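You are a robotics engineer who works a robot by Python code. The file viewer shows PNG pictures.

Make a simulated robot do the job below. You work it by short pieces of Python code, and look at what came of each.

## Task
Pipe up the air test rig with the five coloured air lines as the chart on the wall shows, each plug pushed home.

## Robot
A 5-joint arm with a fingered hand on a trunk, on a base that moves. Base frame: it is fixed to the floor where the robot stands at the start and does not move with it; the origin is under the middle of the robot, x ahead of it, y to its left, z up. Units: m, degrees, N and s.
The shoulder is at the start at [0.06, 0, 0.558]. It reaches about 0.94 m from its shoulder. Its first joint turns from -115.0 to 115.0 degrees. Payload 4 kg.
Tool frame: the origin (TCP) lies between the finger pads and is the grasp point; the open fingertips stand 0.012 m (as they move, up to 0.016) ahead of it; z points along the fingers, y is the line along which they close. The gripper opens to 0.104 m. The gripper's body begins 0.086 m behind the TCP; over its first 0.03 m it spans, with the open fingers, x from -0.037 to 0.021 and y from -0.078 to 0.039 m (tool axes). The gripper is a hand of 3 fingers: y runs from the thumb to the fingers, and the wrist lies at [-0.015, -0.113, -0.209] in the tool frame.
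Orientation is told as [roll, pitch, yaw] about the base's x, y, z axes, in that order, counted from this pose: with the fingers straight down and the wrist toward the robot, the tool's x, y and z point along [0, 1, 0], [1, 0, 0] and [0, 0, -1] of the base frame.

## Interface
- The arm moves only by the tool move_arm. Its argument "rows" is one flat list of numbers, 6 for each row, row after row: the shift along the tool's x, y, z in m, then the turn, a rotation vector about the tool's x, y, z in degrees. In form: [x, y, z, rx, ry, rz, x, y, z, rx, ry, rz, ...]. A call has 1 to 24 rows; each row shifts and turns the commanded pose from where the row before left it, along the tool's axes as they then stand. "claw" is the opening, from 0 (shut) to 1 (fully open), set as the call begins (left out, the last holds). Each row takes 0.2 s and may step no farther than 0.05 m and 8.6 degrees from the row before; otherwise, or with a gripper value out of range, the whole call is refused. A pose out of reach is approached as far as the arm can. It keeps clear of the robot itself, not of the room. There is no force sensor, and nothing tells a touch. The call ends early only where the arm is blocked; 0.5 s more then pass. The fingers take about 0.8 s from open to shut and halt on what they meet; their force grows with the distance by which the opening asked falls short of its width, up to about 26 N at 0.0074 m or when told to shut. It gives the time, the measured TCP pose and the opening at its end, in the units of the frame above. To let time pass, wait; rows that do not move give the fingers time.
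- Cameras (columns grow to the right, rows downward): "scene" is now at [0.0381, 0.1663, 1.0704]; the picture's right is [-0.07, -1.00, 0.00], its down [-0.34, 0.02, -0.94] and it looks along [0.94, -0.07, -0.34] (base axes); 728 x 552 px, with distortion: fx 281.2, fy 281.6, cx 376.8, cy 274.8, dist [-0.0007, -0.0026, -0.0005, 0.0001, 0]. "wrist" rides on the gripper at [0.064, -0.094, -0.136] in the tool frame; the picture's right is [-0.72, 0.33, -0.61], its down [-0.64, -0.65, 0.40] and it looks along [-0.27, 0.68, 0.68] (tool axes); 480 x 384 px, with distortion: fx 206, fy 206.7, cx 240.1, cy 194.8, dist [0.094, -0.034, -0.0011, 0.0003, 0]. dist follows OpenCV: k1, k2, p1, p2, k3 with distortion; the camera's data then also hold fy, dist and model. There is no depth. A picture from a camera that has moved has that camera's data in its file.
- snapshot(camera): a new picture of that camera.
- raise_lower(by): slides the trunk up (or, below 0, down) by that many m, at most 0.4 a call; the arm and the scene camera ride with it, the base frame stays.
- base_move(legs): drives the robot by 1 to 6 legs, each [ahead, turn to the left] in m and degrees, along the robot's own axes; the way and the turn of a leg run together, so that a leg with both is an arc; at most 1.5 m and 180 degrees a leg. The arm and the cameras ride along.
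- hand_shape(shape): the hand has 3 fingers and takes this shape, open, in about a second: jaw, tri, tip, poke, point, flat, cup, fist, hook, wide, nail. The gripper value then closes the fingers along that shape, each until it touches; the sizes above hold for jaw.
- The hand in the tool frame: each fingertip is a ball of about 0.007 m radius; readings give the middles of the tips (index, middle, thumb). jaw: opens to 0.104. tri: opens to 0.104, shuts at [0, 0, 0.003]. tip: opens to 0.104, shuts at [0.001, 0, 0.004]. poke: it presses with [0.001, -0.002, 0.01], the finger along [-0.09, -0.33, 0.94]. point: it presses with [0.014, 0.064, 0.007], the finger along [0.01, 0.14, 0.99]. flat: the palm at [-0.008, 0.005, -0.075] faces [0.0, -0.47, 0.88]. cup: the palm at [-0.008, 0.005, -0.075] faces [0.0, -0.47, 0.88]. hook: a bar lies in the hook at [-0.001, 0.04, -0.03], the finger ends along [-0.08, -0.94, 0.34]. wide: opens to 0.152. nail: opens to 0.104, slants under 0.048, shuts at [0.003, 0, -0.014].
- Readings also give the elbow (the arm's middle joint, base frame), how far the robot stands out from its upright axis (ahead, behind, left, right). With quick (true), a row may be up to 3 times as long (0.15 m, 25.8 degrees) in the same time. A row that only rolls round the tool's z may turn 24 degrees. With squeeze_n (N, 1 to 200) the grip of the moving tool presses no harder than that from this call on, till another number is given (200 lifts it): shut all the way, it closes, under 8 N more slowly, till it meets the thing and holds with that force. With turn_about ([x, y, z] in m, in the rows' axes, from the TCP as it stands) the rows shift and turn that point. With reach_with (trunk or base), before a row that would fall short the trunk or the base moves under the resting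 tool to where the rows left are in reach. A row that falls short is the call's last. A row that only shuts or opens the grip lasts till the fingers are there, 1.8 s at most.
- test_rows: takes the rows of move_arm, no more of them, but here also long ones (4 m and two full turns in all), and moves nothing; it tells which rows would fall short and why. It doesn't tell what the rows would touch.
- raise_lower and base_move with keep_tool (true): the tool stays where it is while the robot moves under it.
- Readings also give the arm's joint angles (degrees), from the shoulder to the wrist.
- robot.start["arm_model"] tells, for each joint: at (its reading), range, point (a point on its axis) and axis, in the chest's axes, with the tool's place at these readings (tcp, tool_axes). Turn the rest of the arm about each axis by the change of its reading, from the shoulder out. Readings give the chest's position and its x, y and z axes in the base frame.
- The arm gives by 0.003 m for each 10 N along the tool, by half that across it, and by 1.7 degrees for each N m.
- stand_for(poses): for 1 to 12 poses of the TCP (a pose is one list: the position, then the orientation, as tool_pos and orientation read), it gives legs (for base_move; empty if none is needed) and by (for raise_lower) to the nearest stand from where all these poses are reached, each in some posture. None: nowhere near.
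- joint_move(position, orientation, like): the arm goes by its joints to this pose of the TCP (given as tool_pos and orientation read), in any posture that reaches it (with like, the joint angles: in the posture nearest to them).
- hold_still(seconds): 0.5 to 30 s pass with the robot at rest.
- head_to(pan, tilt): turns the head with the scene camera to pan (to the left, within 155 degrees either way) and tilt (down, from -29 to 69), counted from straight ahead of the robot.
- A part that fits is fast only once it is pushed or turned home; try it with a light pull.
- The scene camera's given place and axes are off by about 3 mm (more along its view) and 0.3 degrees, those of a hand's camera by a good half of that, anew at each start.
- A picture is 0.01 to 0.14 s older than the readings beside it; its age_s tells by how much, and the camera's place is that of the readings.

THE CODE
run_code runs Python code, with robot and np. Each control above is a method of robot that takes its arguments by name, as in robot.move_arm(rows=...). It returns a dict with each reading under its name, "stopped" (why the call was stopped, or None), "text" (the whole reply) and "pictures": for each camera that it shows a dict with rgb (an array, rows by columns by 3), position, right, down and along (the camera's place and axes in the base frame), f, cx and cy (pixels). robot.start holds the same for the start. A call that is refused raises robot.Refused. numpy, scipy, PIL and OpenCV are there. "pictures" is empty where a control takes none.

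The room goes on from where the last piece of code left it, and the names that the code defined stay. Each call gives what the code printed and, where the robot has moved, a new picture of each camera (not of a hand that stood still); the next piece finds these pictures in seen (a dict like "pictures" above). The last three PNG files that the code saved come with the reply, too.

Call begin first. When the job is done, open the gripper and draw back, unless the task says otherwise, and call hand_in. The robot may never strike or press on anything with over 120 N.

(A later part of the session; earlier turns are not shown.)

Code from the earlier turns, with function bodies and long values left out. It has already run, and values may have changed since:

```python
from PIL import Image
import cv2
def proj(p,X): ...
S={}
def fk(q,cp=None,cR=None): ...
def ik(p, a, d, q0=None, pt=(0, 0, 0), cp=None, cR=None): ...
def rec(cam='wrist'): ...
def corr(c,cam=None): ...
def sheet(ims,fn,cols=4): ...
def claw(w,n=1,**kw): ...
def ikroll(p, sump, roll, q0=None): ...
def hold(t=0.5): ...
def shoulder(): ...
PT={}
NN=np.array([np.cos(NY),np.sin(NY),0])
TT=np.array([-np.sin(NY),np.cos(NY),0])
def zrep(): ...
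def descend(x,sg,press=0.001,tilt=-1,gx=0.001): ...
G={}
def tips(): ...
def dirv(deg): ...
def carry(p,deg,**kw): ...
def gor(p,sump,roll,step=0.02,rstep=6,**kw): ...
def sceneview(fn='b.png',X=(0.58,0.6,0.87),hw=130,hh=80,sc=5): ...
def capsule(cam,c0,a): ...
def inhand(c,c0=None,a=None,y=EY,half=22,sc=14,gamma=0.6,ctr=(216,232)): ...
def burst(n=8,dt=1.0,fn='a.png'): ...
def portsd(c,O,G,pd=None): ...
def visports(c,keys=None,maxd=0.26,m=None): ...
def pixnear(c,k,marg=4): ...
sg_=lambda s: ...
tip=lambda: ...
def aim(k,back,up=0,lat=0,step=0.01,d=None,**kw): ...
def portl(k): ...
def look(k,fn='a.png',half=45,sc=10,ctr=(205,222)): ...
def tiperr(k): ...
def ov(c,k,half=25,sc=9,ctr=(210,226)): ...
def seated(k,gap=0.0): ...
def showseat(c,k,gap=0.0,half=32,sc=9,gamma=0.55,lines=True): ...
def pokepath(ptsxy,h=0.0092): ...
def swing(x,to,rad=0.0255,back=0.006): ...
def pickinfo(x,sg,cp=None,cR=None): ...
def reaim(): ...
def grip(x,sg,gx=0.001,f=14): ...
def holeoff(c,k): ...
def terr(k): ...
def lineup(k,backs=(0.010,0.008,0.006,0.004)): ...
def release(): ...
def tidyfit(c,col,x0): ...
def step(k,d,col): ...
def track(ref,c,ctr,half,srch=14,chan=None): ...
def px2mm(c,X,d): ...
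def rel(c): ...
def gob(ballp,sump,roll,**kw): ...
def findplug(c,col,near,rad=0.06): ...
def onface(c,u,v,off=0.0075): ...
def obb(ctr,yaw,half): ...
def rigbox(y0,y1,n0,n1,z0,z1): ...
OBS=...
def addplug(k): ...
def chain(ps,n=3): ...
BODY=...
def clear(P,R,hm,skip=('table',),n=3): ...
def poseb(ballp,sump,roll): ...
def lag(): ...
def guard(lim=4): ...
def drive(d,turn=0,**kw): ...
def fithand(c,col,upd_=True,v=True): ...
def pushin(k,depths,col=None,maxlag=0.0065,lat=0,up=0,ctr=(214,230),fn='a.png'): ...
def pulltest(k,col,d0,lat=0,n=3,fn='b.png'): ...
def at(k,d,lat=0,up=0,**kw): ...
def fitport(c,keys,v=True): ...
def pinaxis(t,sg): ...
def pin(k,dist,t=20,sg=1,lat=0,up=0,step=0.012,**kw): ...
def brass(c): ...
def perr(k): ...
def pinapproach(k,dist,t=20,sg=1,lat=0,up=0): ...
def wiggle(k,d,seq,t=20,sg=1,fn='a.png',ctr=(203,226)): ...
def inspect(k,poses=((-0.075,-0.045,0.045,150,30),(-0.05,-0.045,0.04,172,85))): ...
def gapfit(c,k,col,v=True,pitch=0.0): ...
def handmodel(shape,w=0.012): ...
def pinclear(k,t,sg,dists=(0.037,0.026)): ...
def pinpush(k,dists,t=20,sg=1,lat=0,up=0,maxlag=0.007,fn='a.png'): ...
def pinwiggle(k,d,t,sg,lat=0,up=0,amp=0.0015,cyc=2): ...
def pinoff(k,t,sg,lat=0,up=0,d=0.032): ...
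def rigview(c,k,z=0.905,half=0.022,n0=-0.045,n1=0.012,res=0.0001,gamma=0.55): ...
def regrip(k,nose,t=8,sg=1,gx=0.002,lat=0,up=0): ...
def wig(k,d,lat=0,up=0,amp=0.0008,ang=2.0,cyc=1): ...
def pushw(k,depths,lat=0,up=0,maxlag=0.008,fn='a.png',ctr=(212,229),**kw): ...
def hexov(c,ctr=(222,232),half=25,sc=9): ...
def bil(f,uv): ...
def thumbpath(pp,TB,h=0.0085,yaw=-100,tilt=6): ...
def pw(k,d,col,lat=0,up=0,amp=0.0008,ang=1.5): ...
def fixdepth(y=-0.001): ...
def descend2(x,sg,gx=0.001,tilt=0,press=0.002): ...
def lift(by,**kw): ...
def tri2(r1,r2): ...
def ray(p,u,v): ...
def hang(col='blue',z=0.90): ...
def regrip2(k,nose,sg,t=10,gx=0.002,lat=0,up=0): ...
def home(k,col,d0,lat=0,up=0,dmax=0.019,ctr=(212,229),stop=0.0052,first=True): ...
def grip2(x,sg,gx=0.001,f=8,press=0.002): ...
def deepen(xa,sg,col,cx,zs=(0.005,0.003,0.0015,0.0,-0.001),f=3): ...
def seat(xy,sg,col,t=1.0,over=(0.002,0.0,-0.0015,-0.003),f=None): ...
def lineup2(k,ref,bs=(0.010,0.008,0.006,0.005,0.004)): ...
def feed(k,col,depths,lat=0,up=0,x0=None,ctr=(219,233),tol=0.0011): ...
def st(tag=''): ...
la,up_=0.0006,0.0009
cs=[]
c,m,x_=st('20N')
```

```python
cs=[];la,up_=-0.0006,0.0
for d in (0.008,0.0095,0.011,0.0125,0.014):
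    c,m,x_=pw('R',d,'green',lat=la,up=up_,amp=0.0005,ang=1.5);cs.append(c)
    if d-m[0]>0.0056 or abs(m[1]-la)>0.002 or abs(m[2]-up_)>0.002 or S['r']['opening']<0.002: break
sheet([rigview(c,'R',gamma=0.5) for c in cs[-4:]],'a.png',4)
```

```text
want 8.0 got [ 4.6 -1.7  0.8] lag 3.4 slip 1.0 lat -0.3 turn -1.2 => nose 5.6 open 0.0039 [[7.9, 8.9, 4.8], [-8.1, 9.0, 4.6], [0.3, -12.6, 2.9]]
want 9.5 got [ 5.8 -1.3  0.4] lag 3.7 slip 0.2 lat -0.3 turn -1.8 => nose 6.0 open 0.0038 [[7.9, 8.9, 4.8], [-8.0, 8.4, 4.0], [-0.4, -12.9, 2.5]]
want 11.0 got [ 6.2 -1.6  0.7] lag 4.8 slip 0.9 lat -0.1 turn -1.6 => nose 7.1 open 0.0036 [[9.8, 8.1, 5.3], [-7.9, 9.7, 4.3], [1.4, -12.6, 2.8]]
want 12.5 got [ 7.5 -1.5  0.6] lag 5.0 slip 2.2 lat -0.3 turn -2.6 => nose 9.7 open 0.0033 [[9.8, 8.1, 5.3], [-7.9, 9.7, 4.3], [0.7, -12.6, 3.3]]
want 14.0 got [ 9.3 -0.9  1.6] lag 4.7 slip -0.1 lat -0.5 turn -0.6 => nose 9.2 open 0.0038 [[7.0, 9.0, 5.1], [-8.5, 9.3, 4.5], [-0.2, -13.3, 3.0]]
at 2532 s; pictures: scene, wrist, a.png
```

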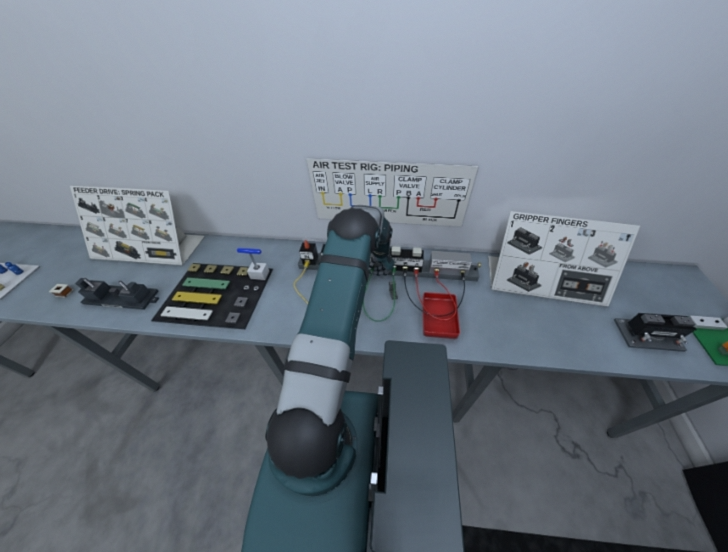

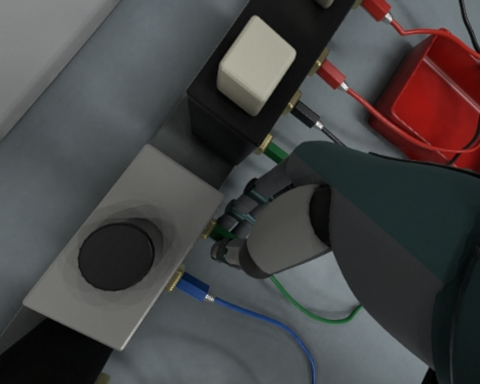

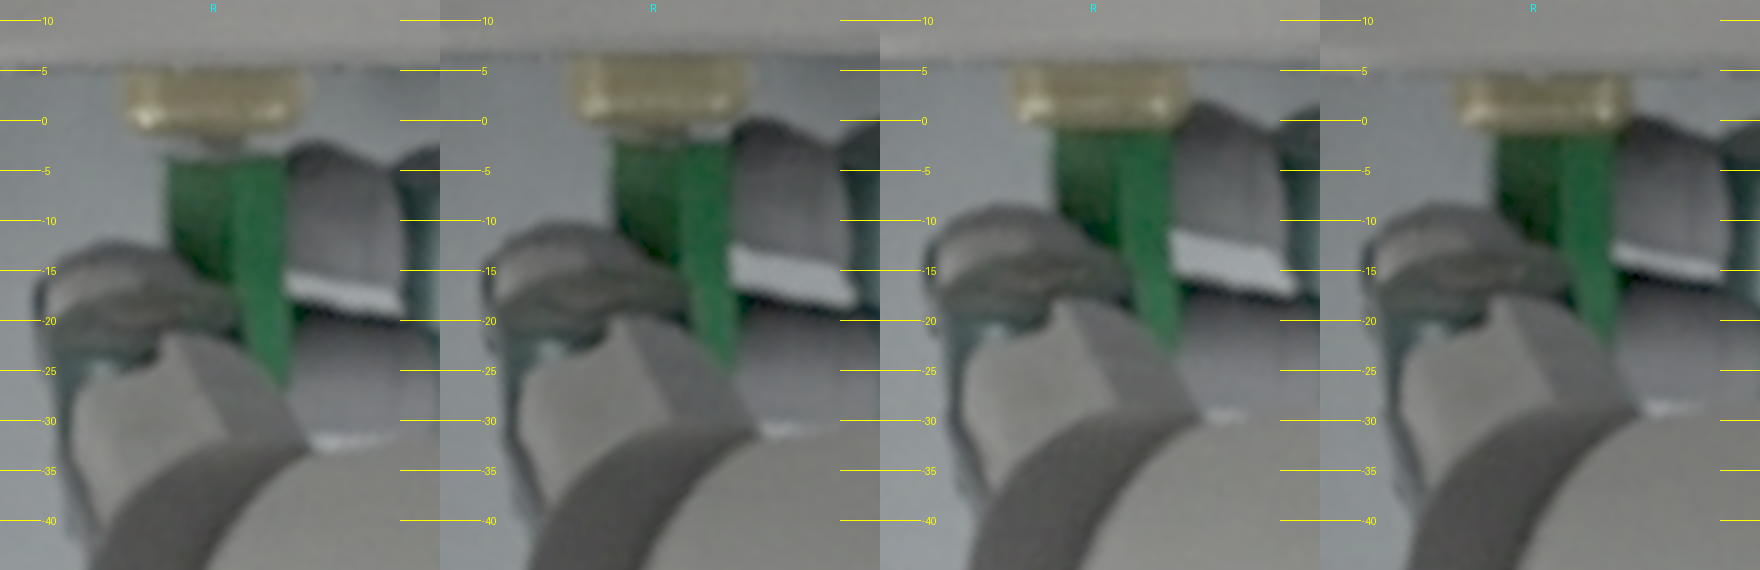

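```python
c,m,x_=pw('R',0.0152,'green',lat=la,up=0.0003,amp=0.0004,ang=1.2)
at('R',0.0112,la,0.0004);release();addplug('R')
V=inspect('R',((-0.048,-0.035,0.05,172,85),))
sheet([rigview(c,'R',gamma=0.5)]+[rigview(V[0],k,gamma=0.5) for k in ('L','R','cP')],'a.png',4)
```

```text
want 15.2 got [ 9.6 -1.1  0.7] lag 5.6 slip 0.1 lat -0.5 turn -0.8 => nose 9.6 open 0.0045 [[8.0, 9.5, 3.9], [-9.3, 9.3, 3.4], [-0.2, -13.1, 2.8]]
at 2540 s; pictures: scene, wrist, a.png
```

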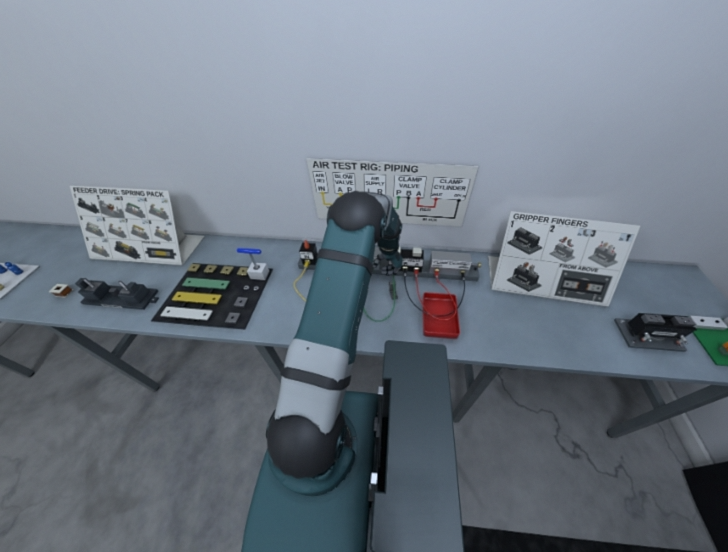

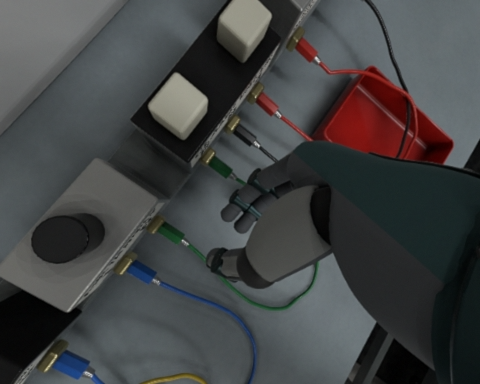

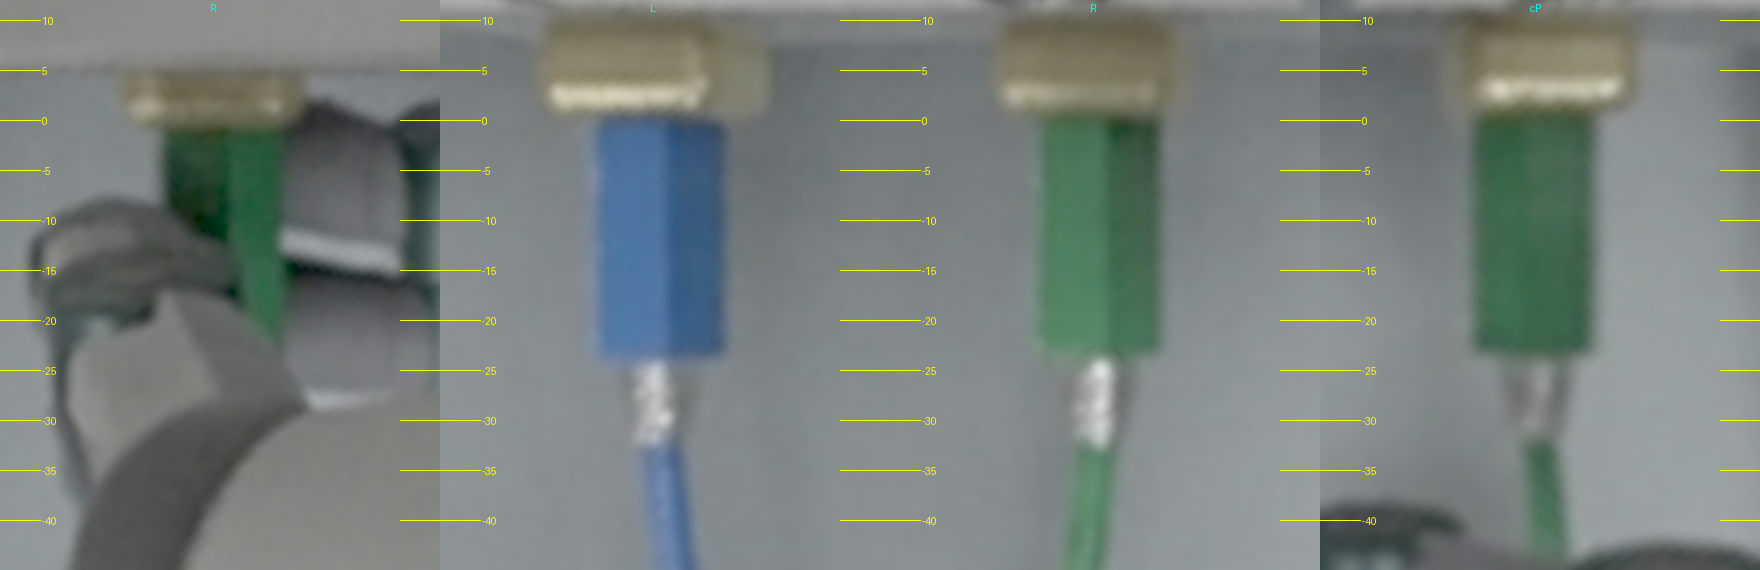

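```python
c=V[0];e=c['position']-PT['R'];print('cam rel',e@NN,e@TT,e[2]);print(list(OBS.keys()))
FV={}
def look(k,dx=-0.033,dy=-0.030,dz=0.045):
    p=PT[k]+[dx,dy,dz];q,e=ikroll(p,172,85,S['q']);P,R_,_=fk(q);cl=clear(P,R_,handmodel('tri',0.024),n=2)
    if cl[0][1]<8: print(k,'too close',cl);return
    gor(p,172,85);hold();c=corr(rec());FV[k]=c;e=c['position']-PT[k];print(k,'cam',np.round([1000*e@NN,1000*e@TT,1000*e[2]],0),cl)
for k in ('L','R','cP'): look(k)
sheet([rigview(FV[k],k,gamma=0.5,half=0.016,n0=-0.04) for k in ('L','R','cP') if k in FV],'a.png',5)
```

```text
cam rel -0.012461810879777782 -0.041348037521357246 0.21881697918008225
['table', 'rail', 'blocks', 'buttons', 'tray', 'clip2', 'clip2f', 'clip1', 'clip1f', 'portIN', 'portbA', 'portbP', 'portL', 'portR', 'portcP', 'portcB', 'portcA', 'portSHUT', 'portOPEN', 'plugcB', 'plugOPEN', 'plugcA', 'plugSHUT', 'plugbP', 'plugL', 'plugIN', 'plugbA', 'plugcP', 'plugR']
L cam [  3. -36. 213.] [('plugR', 15.5), ('blocks', 22.3)]
R cam [  4. -39. 215.] [('blocks', 24.6), ('plugcP', 25.9)]
cP cam [  3. -41. 212.] [('plugcB', 16.0), ('blocks', 26.6)]
at 2545 s; pictures: scene, wrist, a.png
```

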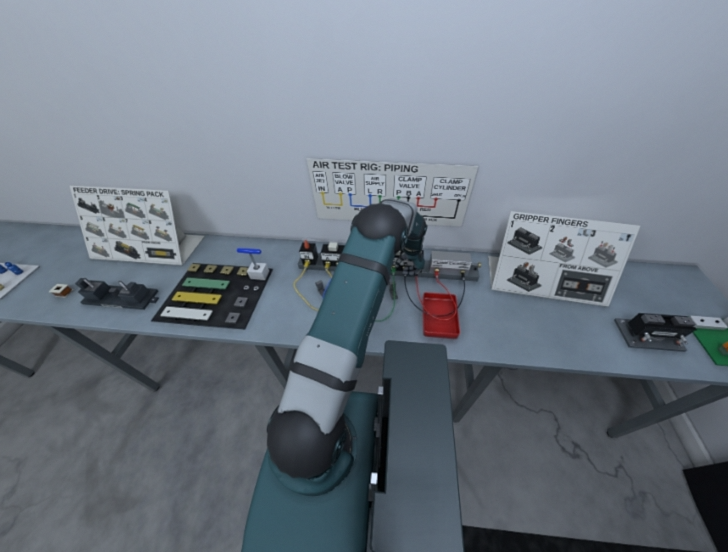

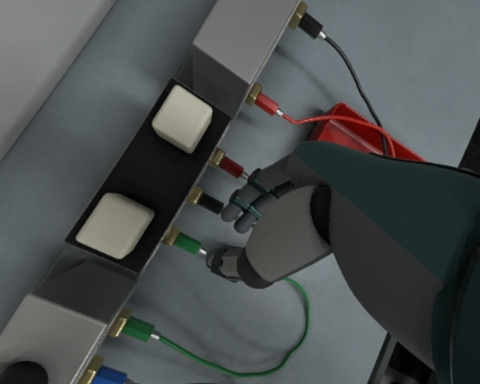

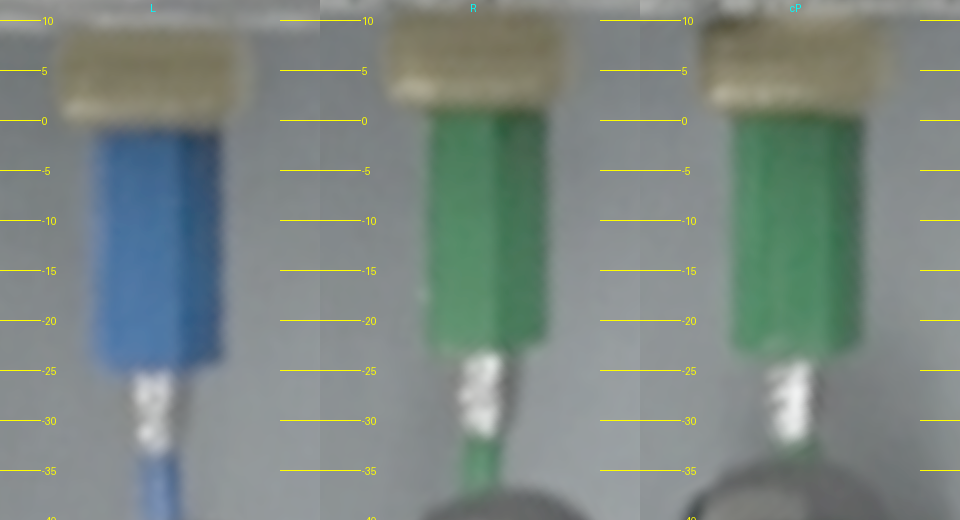

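```python
gor([0.62,0.55,1.04],172,85);drive(-0.24);print(shoulder(),S['r']['robot x, y, heading'])
gor(PT['cB']+[-0.05,-0.03,0.10],172,85)
for k in ('cB','cA','SHUT','OPEN'): look(k,dz=0.065)
sheet([rigview(FV[k],k,gamma=0.5,half=0.016,n0=-0.04) for k in ('cB','cA','SHUT','OPEN') if k in FV],'a.png',5)
```

```text
[0.0639 0.3489 1.2359] [0.0594, 0.2888, 93.1]
cB cam [  6. -31. 235.] [('blocks', 19.7), ('buttons', 25.4)]
cA cam [  6. -34. 233.] [('blocks', 21.8), ('buttons', 34.2)]
SHUT cam [  6. -38. 231.] [('blocks', 24.9), ('plugSHUT', 47.4)]
OPEN cam [  2. -43. 234.] [('blocks', 30.8), ('plugOPEN', 46.7)]
at 2559 s; pictures: scene, wrist, a.png
```

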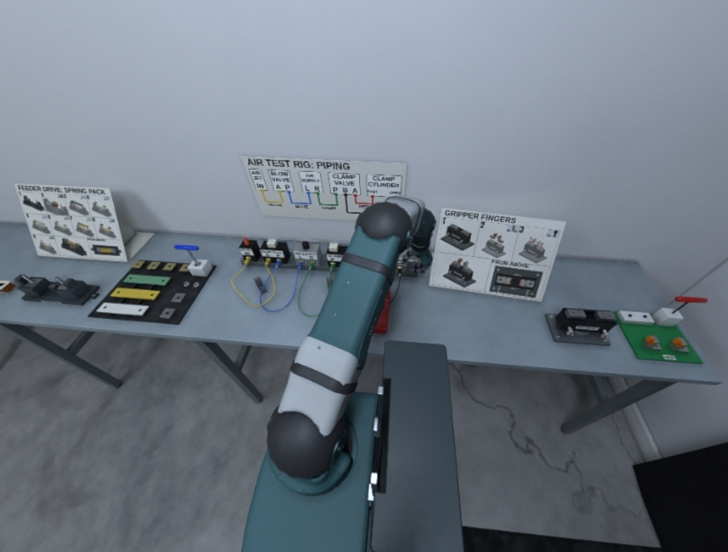

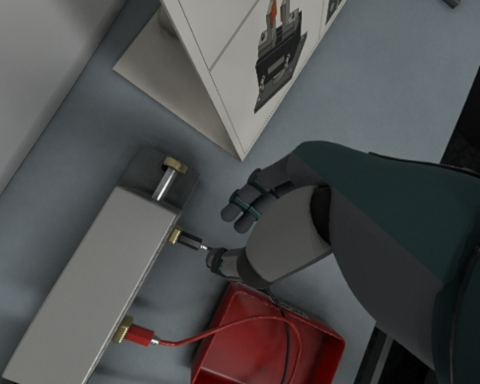

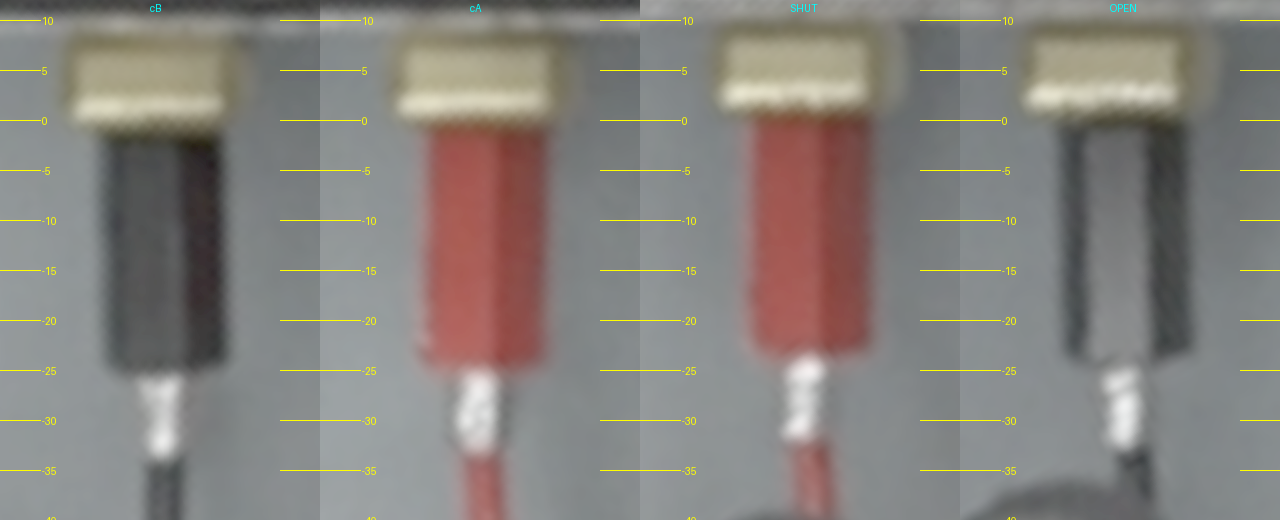

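```python
gor([0.62,0.30,1.05],172,85);drive(0.42);print(shoulder(),S['r']['robot x, y, heading'],S['p'])
gor(PT['bP']+[-0.05,-0.03,0.10],172,85)
for k in ('bP','bA','IN'): look(k,dz=0.06)
sheet([rigview(FV[k],k,gamma=0.5,half=0.016,n0=-0.04) for k in ('IN','bA','bP') if k in FV],'a.png',5)
```

```text
[0.0415 0.7735 1.2356] [0.0339, 0.7175, 92.9] [0.5972 0.7198 1.0495]
bP cam [  3. -41. 227.] [('blocks', 25.8), ('buttons', 33.6)]
bA cam [  4. -38. 227.] [('blocks', 24.8), ('plugbP', 30.6)]
IN cam [  3. -32. 226.] [('blocks', 20.7), ('buttons', 27.3)]
at 2571 s; pictures: scene, wrist, a.png
```

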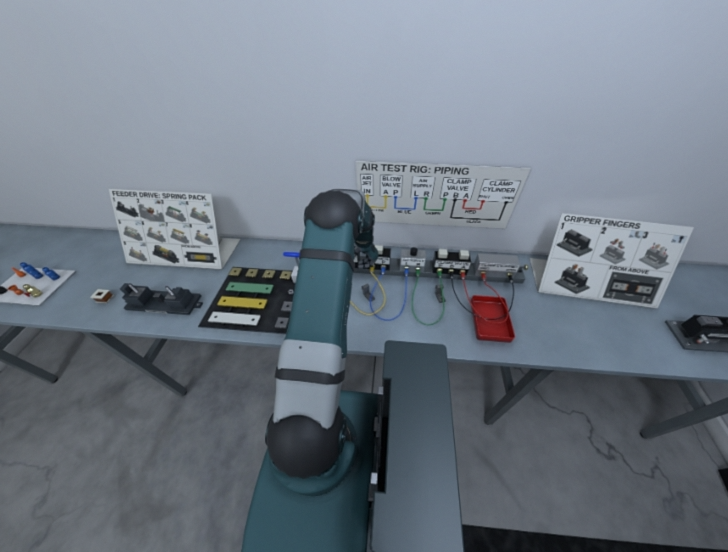

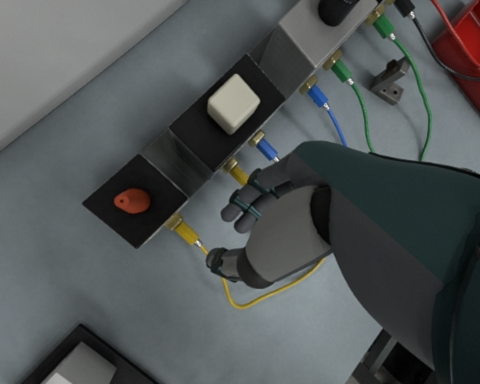

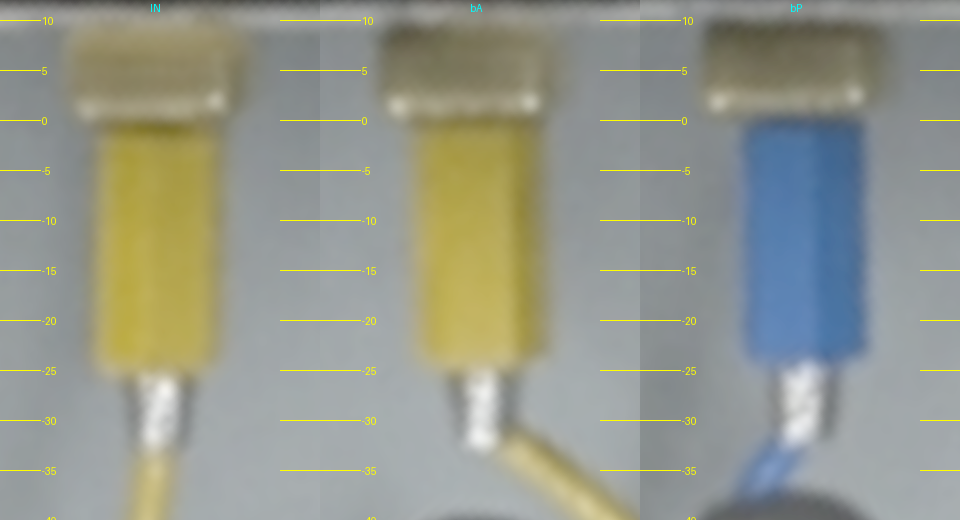

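```python
from scipy.ndimage import gaussian_filter1d, shift as ndshift
def rect(c,k,half=0.014,n0=-0.04,n1=0.014,res=0.0001,z=0.905):
    ns=np.arange(n1,n0,-res);ts=np.arange(half,-half,-res);T_,N_=np.meshgrid(ts,ns);O=PT[k].copy();O[2]=z
    X=O+N_.reshape(-1,1)*NN+T_.reshape(-1,1)*TT;uv=proj(c,X).astype(np.float32)
    return cv2.remap(c['rgb'].astype(np.float32),uv[:,0].reshape(N_.shape),uv[:,1].reshape(N_.shape),cv2.INTER_CUBIC)
def stack(k,offs):
    A=[]
    for dx,dy,dz in offs:
        look(k,dx,dy,dz);A.append(rect(FV[k],k))
    g0=A[0].mean(2);out=[A[0]]
    for a in A[1:]:
        W=np.eye(2,3,dtype=np.float32);m=np.zeros(g0.shape,np.uint8);m[40:470,30:250]=1
        _,W=cv2.findTransformECC(g0,a.mean(2),W,cv2.MOTION_TRANSLATION,(3,100,1e-6),m,5)
        out.append(cv2.warpAffine(a,W,g0.shape[::-1],flags=cv2.INTER_LINEAR+cv2.WARP_INVERSE_MAP,borderMode=cv2.BORDER_REPLICATE))
    return np.mean(out,0)
offs=[(-0.034,-0.030,0.042),(-0.037,-0.032,0.042),(-0.033,-0.034,0.042),(-0.036,-0.029,0.043),(-0.035,-0.031,0.041)]
ST={k:stack(k,offs) for k in ('IN','bA')}
def show(ks):
    ims=[]
    for k in ks:
        a=ST[k];im=Image.fromarray((255*np.clip(a/255.,0,1)**0.55).astype(np.uint8)).resize((420,810),Image.BICUBIC);ims.append(im)
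        pr=a[:,110:170].mean((1,2));ns=14-0.1*np.arange(len(pr));i=np.argmax(np.where((ns<5)&(ns>-1),pr,0))
        b=a[:,135:155,2].mean(1);g=np.gradient(gaussian_filter1d(b,3));j=np.argmax(np.where((ns<-21)&(ns>-28),g,-9));l=np.argmin(np.where((ns<-29)&(ns>-36),g,9))
        print(k,'highlight %.1f ferrule %.1f..%.1f  => %.1f %.1f'%(ns[i],ns[j],ns[l],ns[i]-ns[j],ns[i]-ns[l]))
    sheet(ims,'a.png',4)
show(['IN','bA'])
```

```text
IN cam [  3. -31. 208.] [('blocks', 20.5), ('plugbA', 21.8)]
IN cam [  0. -34. 208.] [('plugbA', 21.4), ('blocks', 23.8)]
IN cam [  4. -37. 207.] [('plugbA', 19.9), ('blocks', 20.1)]
IN cam [  1. -31. 210.] [('blocks', 22.4), ('plugbA', 23.5)]
IN cam [  2. -33. 208.] [('plugbA', 20.6), ('blocks', 21.7)]
bA cam [  3. -39. 211.] [('plugbP', 13.0), ('portbP', 25.7)]
bA cam [  0. -39. 209.] [('plugbP', 13.9), ('portbP', 28.2)]
bA cam [  3. -42. 208.] [('plugbP', 12.8), ('blocks', 25.1)]
bA cam [ -1. -38. 212.] [('plugbP', 14.5), ('blocks', 27.7)]
bA cam [  4. -40. 207.] [('plugbP', 12.3), ('portbP', 25.9)]
IN highlight 2.3 ferrule -24.9..-31.0  => 27.2 33.3
bA highlight 2.5 ferrule -24.3..-31.8  => 26.8 34.3
at 2582 s; pictures: scene, wrist, a.png
```

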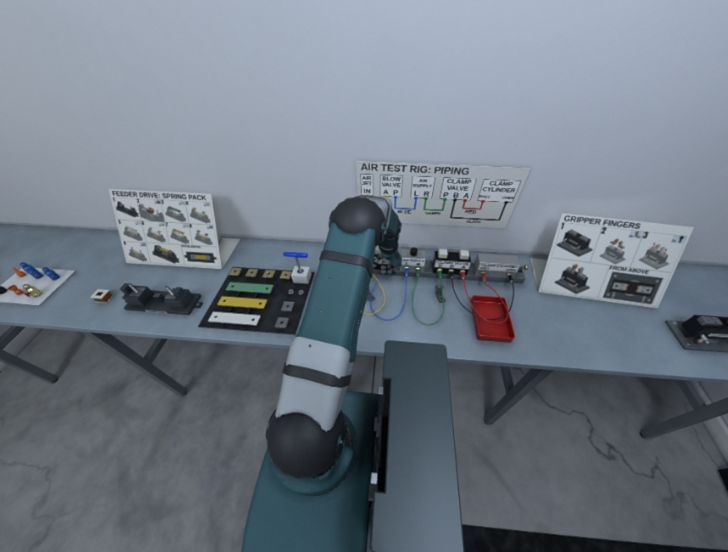

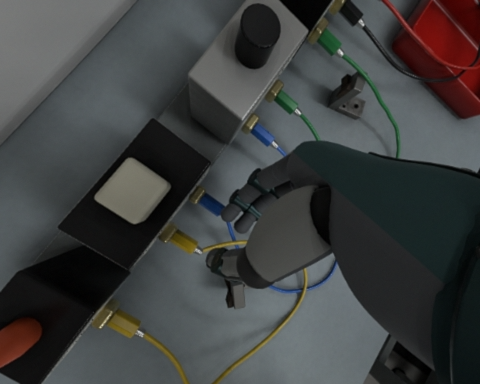

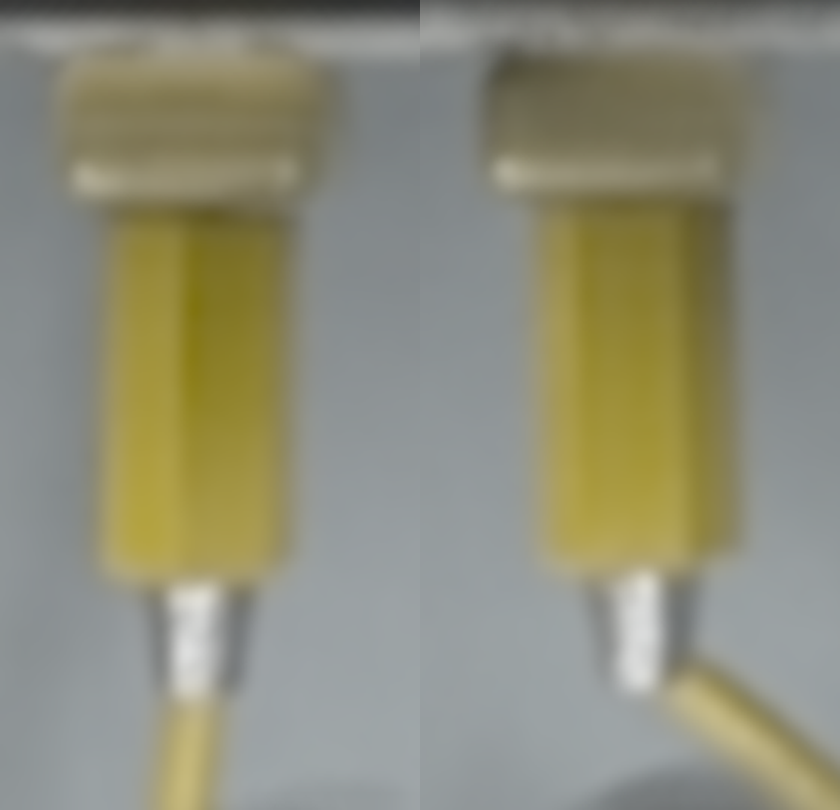

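```python
G['a']=pinaxis(10,1);G['c']=np.array([0.0028,-0.001,0.0036])
for d in (0.0096,0.012):
    q,e=ik(PT['IN']+NN*d,G['a'],NN,S['q'],tip());P,R_,_=fk(q);print(q,e,clear(P,R_,handmodel('tri',0.022),n=5))
print(OBS['buttons'],OBS['blocks'])
print(BODY)
```

```text
[88.5981 61.3908  0.     73.7154  0.     36.5773 97.6215] 1.6478268017234372e-13 [('plugIN', 0.4), ('portIN', 2.9), ('blocks', 6.7), ('plugbA', 8.7), ('portbA', 11.7)]
[88.604  61.7472  0.     72.9499  0.     36.9865 97.6155] 4.193653533272091e-13 [('plugIN', 0.4), ('portIN', 1.5), ('blocks', 4.3), ('plugbA', 8.7), ('portbA', 10.3)]
(array([0.7423, 0.6416, 0.97  ]), array([[ 0.9989, -0.0464,  0.    ],
       [ 0.0464,  0.9989,  0.    ],
       [ 0.    ,  0.    ,  1.    ]]), array([0.02, 0.24, 0.02])) (array([0.7474, 0.5567, 0.9035]), array([[ 0.9989, -0.0464,  0.    ],
       [ 0.0464,  0.9989,  0.    ],
       [ 0.    ,  0.    ,  1.    ]]), array([0.0289, 0.335 , 0.0535]))
[[-0.008   0.012  -0.088   0.02  ]
 [-0.0087 -0.0053 -0.097   0.0227]
 [-0.0093 -0.0227 -0.106   0.0253]
 [-0.01   -0.04   -0.115   0.028 ]
 [-0.0117 -0.05   -0.1283  0.0313]
 [-0.0133 -0.06   -0.1417  0.0347]
 [-0.015  -0.07   -0.155   0.038 ]
 [-0.015  -0.0843 -0.173   0.042 ]
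 [-0.015  -0.0987 -0.191   0.046 ]
 [-0.015  -0.113  -0.209   0.05  ]
 [ 0.062  -0.095  -0.14    0.022 ]]
at 2582 s; pictures: none, as the robot has not moved
```

```python
claw(0.022)
gor(PT['IN']+[-0.03,-0.028,0.05],172,92)
regrip('IN',0.0096,t=10,sg=1,gx=0.0028,lat=-0.0006)
def st(k,col,tag=''):
    m,cm=terr(k);c=S['c'];x_=fithand(c,col,False,False)
    print(tag,'got',(1000*m).round(1),'inhand',(1000*x_[:2]).round(1),round(np.degrees(x_[2]),1),end=' ');tips();return c,m,x_
at('IN',0.0096,-0.0006,0.0);c,m,x_=st('IN','yellow','open')
sheet([rigview(c,'IN',gamma=0.5),hexov(c,half=25,sc=10,ctr=(218,232))],'a.png',3)
```

```text
[('portIN', 3.6), ('blocks', 6.7), ('plugbA', 8.3)]
bias [[0.2, -1.7, -0.7], [0.6, 0.1, 0.1], [-0.2, 0.4, -0.0], [-0.6, -0.8, -0.5]]
open got [10.1 -1.3  0.8] inhand [ 2.  -1.9] 1.8 open 0.0229 [[8.4, 18.4, 4.1], [-9.8, 18.7, 4.1], [-0.6, -18.6, 2.4]]
at 2591 s; pictures: scene, wrist, a.png
```

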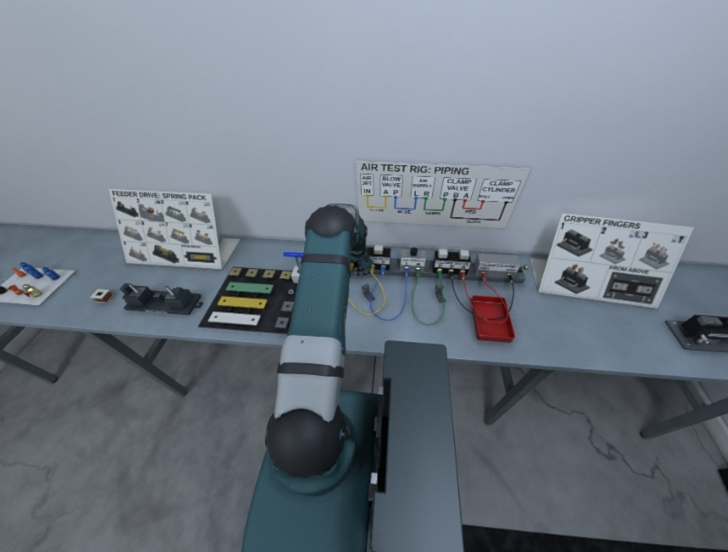

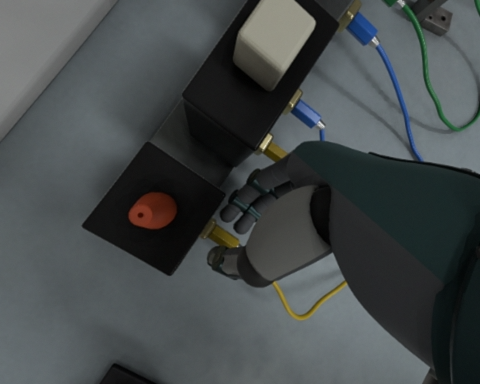

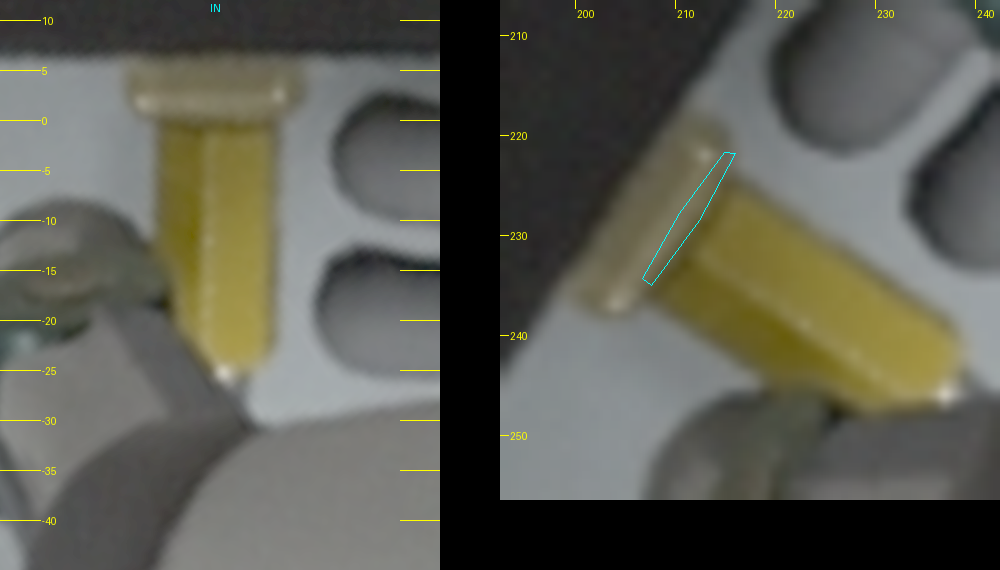

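```python
la,up_=0.0007,-0.0002;cs=[]
at('IN',0.0078,la,up_);c,m,x_=st('IN','yellow','open');cs.append(c)
claw(0,squeeze_n=6);hold();c,m,x_=st('IN','yellow','6N');cs.append(c)
claw(0,squeeze_n=20);hold();c,m,x_=st('IN','yellow','20N');cs.append(c)
sheet([rigview(c,'IN',gamma=0.5) for c in cs],'a.png',3)
```

```text
open got [ 7.5 -0.   0.9] inhand [ 4.9 -0.9] 1.6 open 0.0229 [[8.4, 18.4, 4.1], [-9.8, 18.7, 4.1], [-0.6, -18.6, 2.4]]
6N got [ 7.4 -0.1  1.2] inhand [ 5. -1.] 2.0 open 0.0079 [[7.5, 10.9, 4.1], [-8.9, 10.8, 4.4], [-0.3, -13.9, 3.3]]
20N got [7.7 0.1 1.2] inhand [ 6.2 -0.6] 0.7 open 0.0076 [[7.3, 9.5, 4.1], [-8.9, 10.8, 4.4], [-0.1, -12.0, 3.0]]
at 2596 s; pictures: scene, wrist, a.png
```

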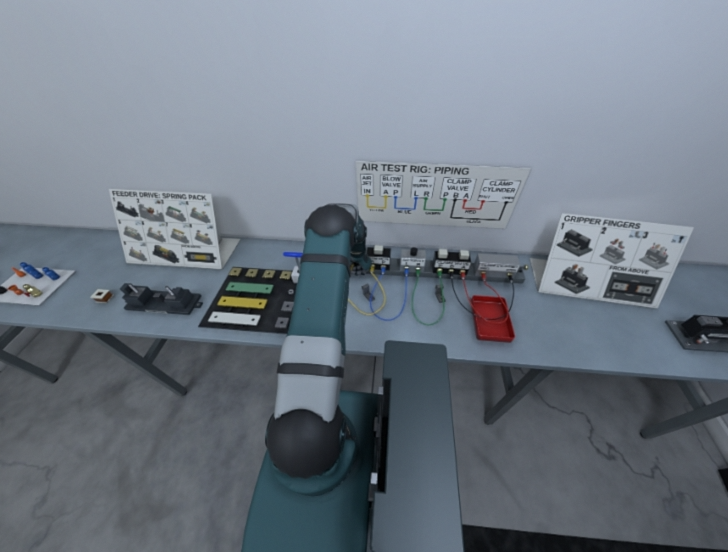

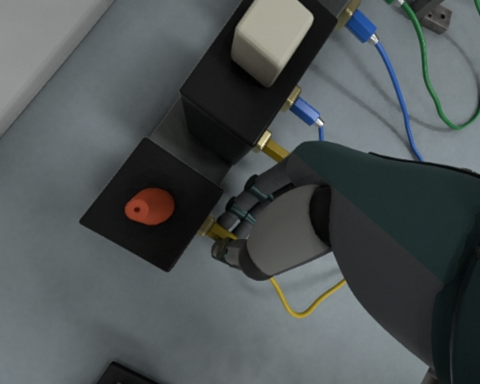

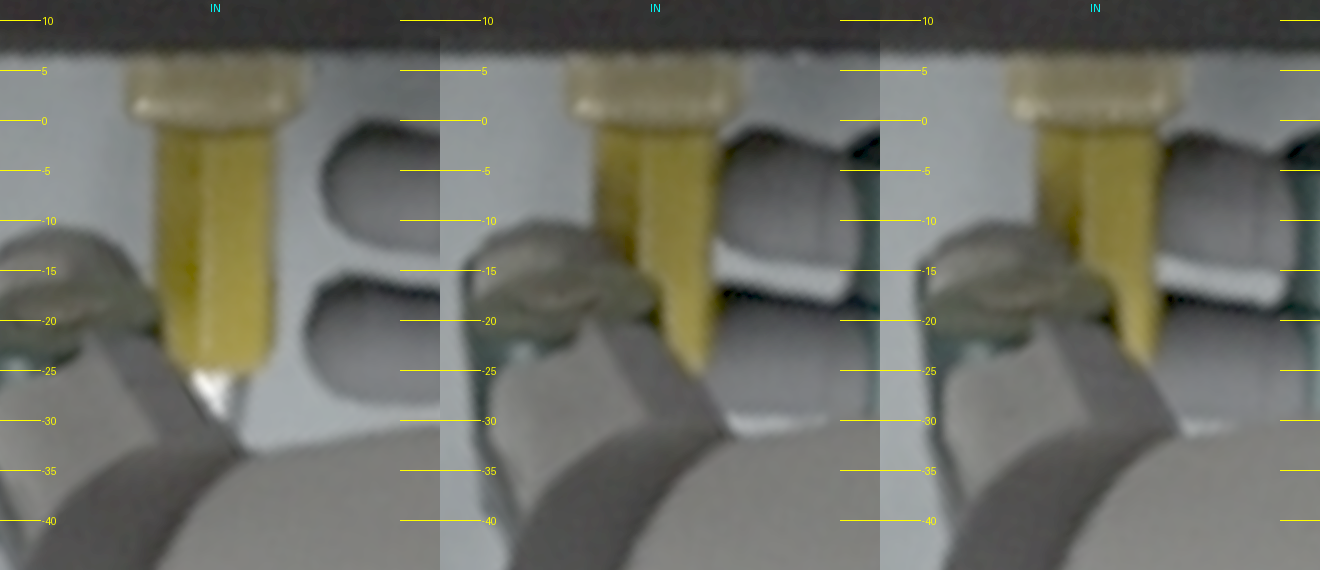

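```python
cs=[];la,up_=0.0004,0.0
for d in (0.010,0.012,0.0135,0.0148):
    c,m,x_=pw('IN',d,'yellow',lat=la,up=up_,amp=0.0005,ang=1.5);cs.append(c)
    if d-m[0]>0.0052 or abs(m[1]-la)>0.002 or abs(m[2]-up_)>0.0022 or S['r']['opening']<0.002: break
sheet([rigview(c,'IN',gamma=0.5) for c in cs[-4:]],'a.png',4)
```

```text
want 10.0 got [ 9.  -0.3  0.3] lag 1.0 slip 2.7 lat -0.9 turn 0.2 => nose 11.7 open 0.0079 [[7.3, 9.5, 4.1], [-8.9, 10.8, 4.4], [-0.6, -11.8, 2.5]]
want 12.0 got [ 9.7 -0.2  0. ] lag 2.3 slip 2.9 lat -1.2 turn 0.7 => nose 12.7 open 0.0068 [[7.3, 9.0, 3.2], [-11.3, 8.6, 4.4], [-1.0, -12.8, 2.9]]
want 13.5 got [10.3 -0.3  0.5] lag 3.2 slip 2.4 lat -1.0 turn 0.8 => nose 12.7 open 0.0072 [[7.3, 9.0, 3.2], [-11.3, 8.6, 4.4], [-1.5, -12.2, 3.3]]
want 14.8 got [10.8 -1.   0.2] lag 4.0 slip 1.0 lat -1.4 turn 0.4 => nose 11.8 open 0.0075 [[6.9, 9.1, 3.1], [-11.3, 8.6, 4.4], [-2.2, -13.1, 2.2]]
at 2609 s; pictures: scene, wrist, a.png
```

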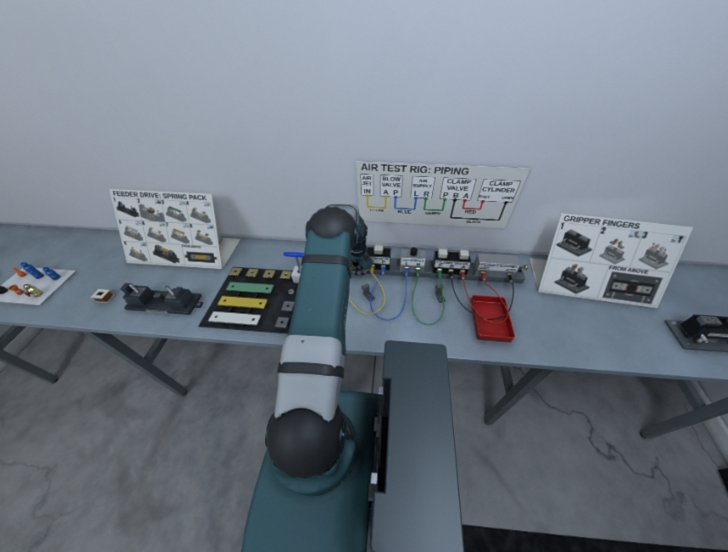

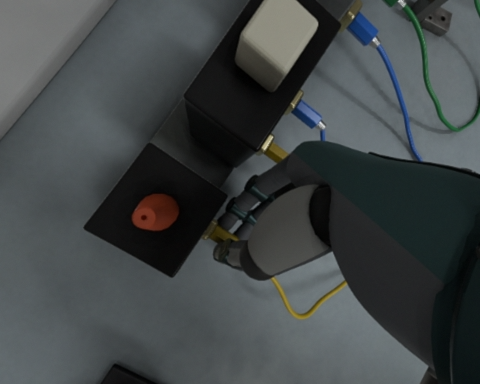

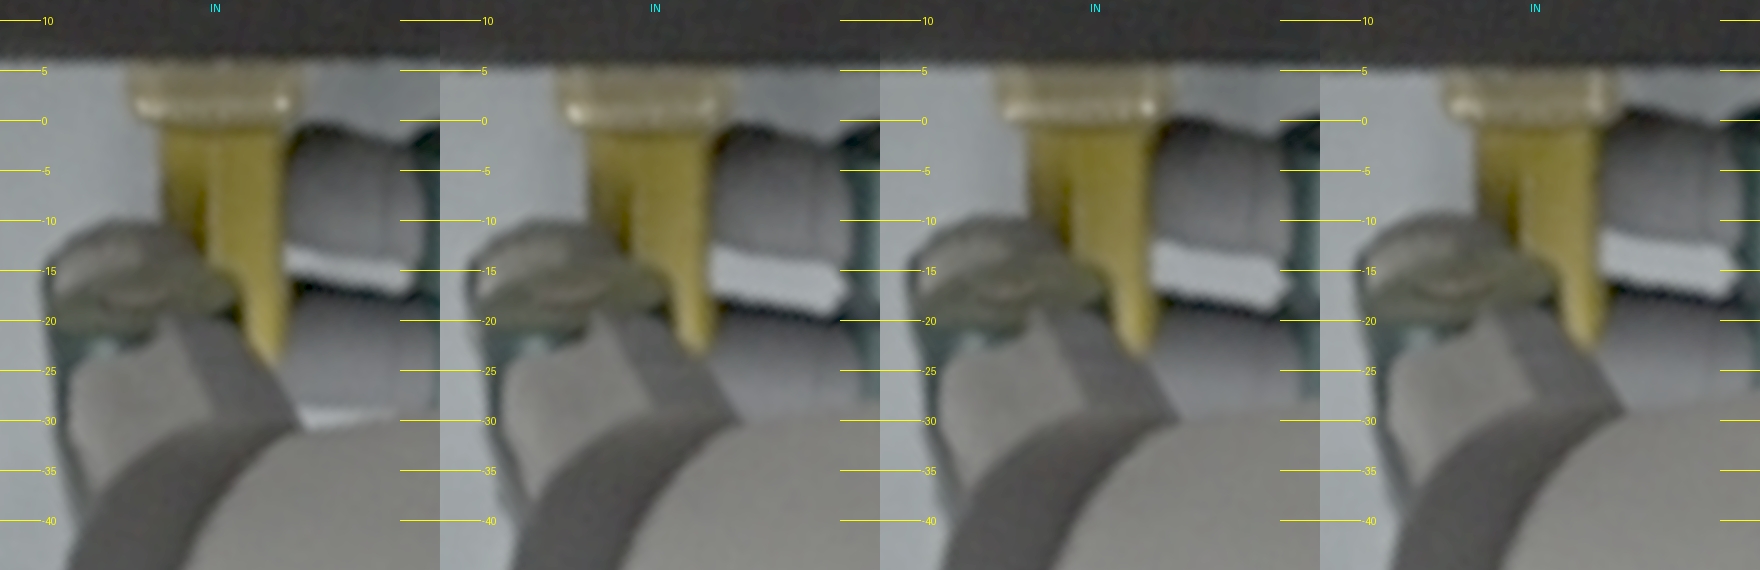

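```python
c,m,x_=pw('IN',0.0162,'yellow',lat=0.0002,up=0.0,amp=0.0004,ang=1.2)
at('IN',m[0]+0.0012,0.0,0.0);release()
ST['IN0']=ST['IN'];ST['IN']=stack('IN',offs);show(['IN0','IN','bA'])
```

```text
want 16.2 got [12.1 -1.2  1.5] lag 4.1 slip -0.4 lat -1.9 turn 0.3 => nose 11.7 open 0.0057 [[7.0, 8.8, 3.7], [-9.2, 9.2, 4.1], [-2.2, -13.1, 2.2]]
IN cam [  3. -33. 208.] [('blocks', 20.5), ('plugbA', 21.8)]
IN cam [  1. -37. 208.] [('plugbA', 21.4), ('blocks', 23.7)]
IN cam [  4. -39. 209.] [('plugbA', 19.9), ('blocks', 20.0)]
IN cam [  1. -33. 211.] [('blocks', 22.3), ('plugbA', 23.5)]
IN cam [  3. -36. 209.] [('plugbA', 20.6), ('blocks', 21.6)]
IN0 highlight 2.3 ferrule -24.9..-31.0  => 27.2 33.3
IN highlight 1.9 ferrule -24.7..-31.3  => 26.6 33.2
bA highlight 2.5 ferrule -24.3..-31.8  => 26.8 34.3
at 2623 s; pictures: scene, wrist, a.png
```

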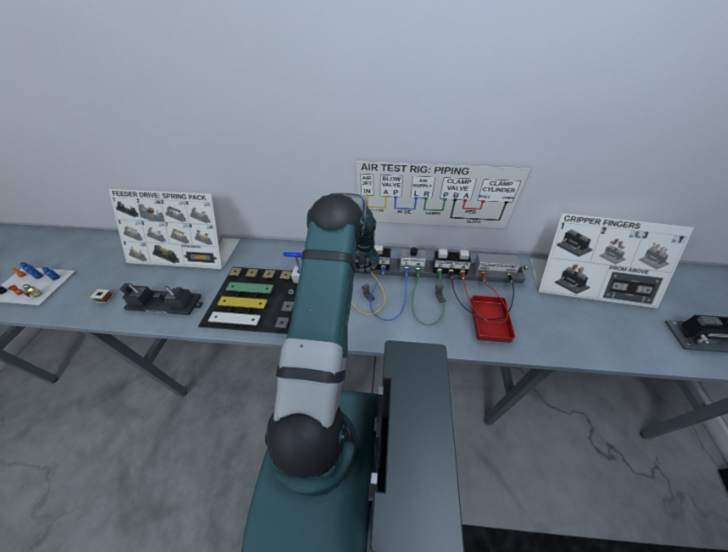

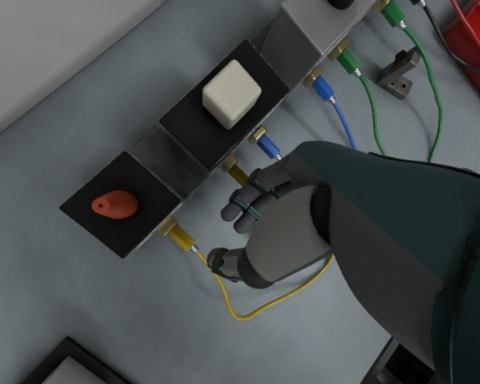

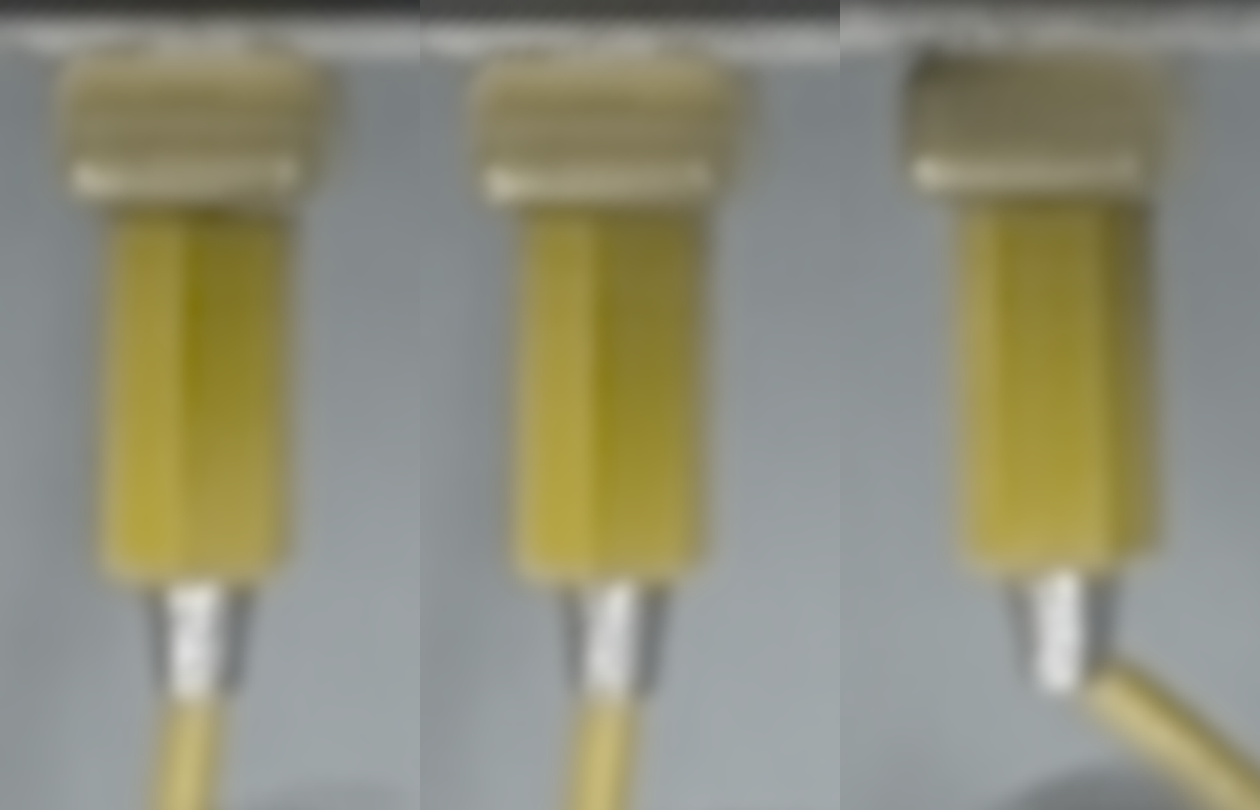

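```python
import io,contextlib
def qstack(k,dz=0.0):
    with contextlib.redirect_stdout(io.StringIO()) as f:
        ST[k]=stack(k,[(a,b,c+dz) for a,b,c in offs])
    if 'too close' in f.getvalue(): print(f.getvalue())
gor(PT['bA']+[-0.04,-0.03,0.07],172,85)
qstack('bP',0.006)
gor([0.62,0.70,1.04],172,85);drive(-0.2);print(shoulder())
gor(PT['L']+[-0.05,-0.03,0.09],172,85)
for k in ('L','R','cP'): qstack(k,0.008)
show(['bP','L','R','cP'])
```

```text
[0.0513 0.5724 1.2353]
bP highlight 1.7 ferrule -25.1..-32.8  => 26.8 34.5
L highlight 2.3 ferrule -24.7..-32.0  => 27.0 34.3
R highlight 2.1 ferrule -24.8..-32.3  => 26.9 34.4
cP highlight 2.6 ferrule -24.6..-32.0  => 27.2 34.6
at 2654 s; pictures: scene, wrist, a.png
```

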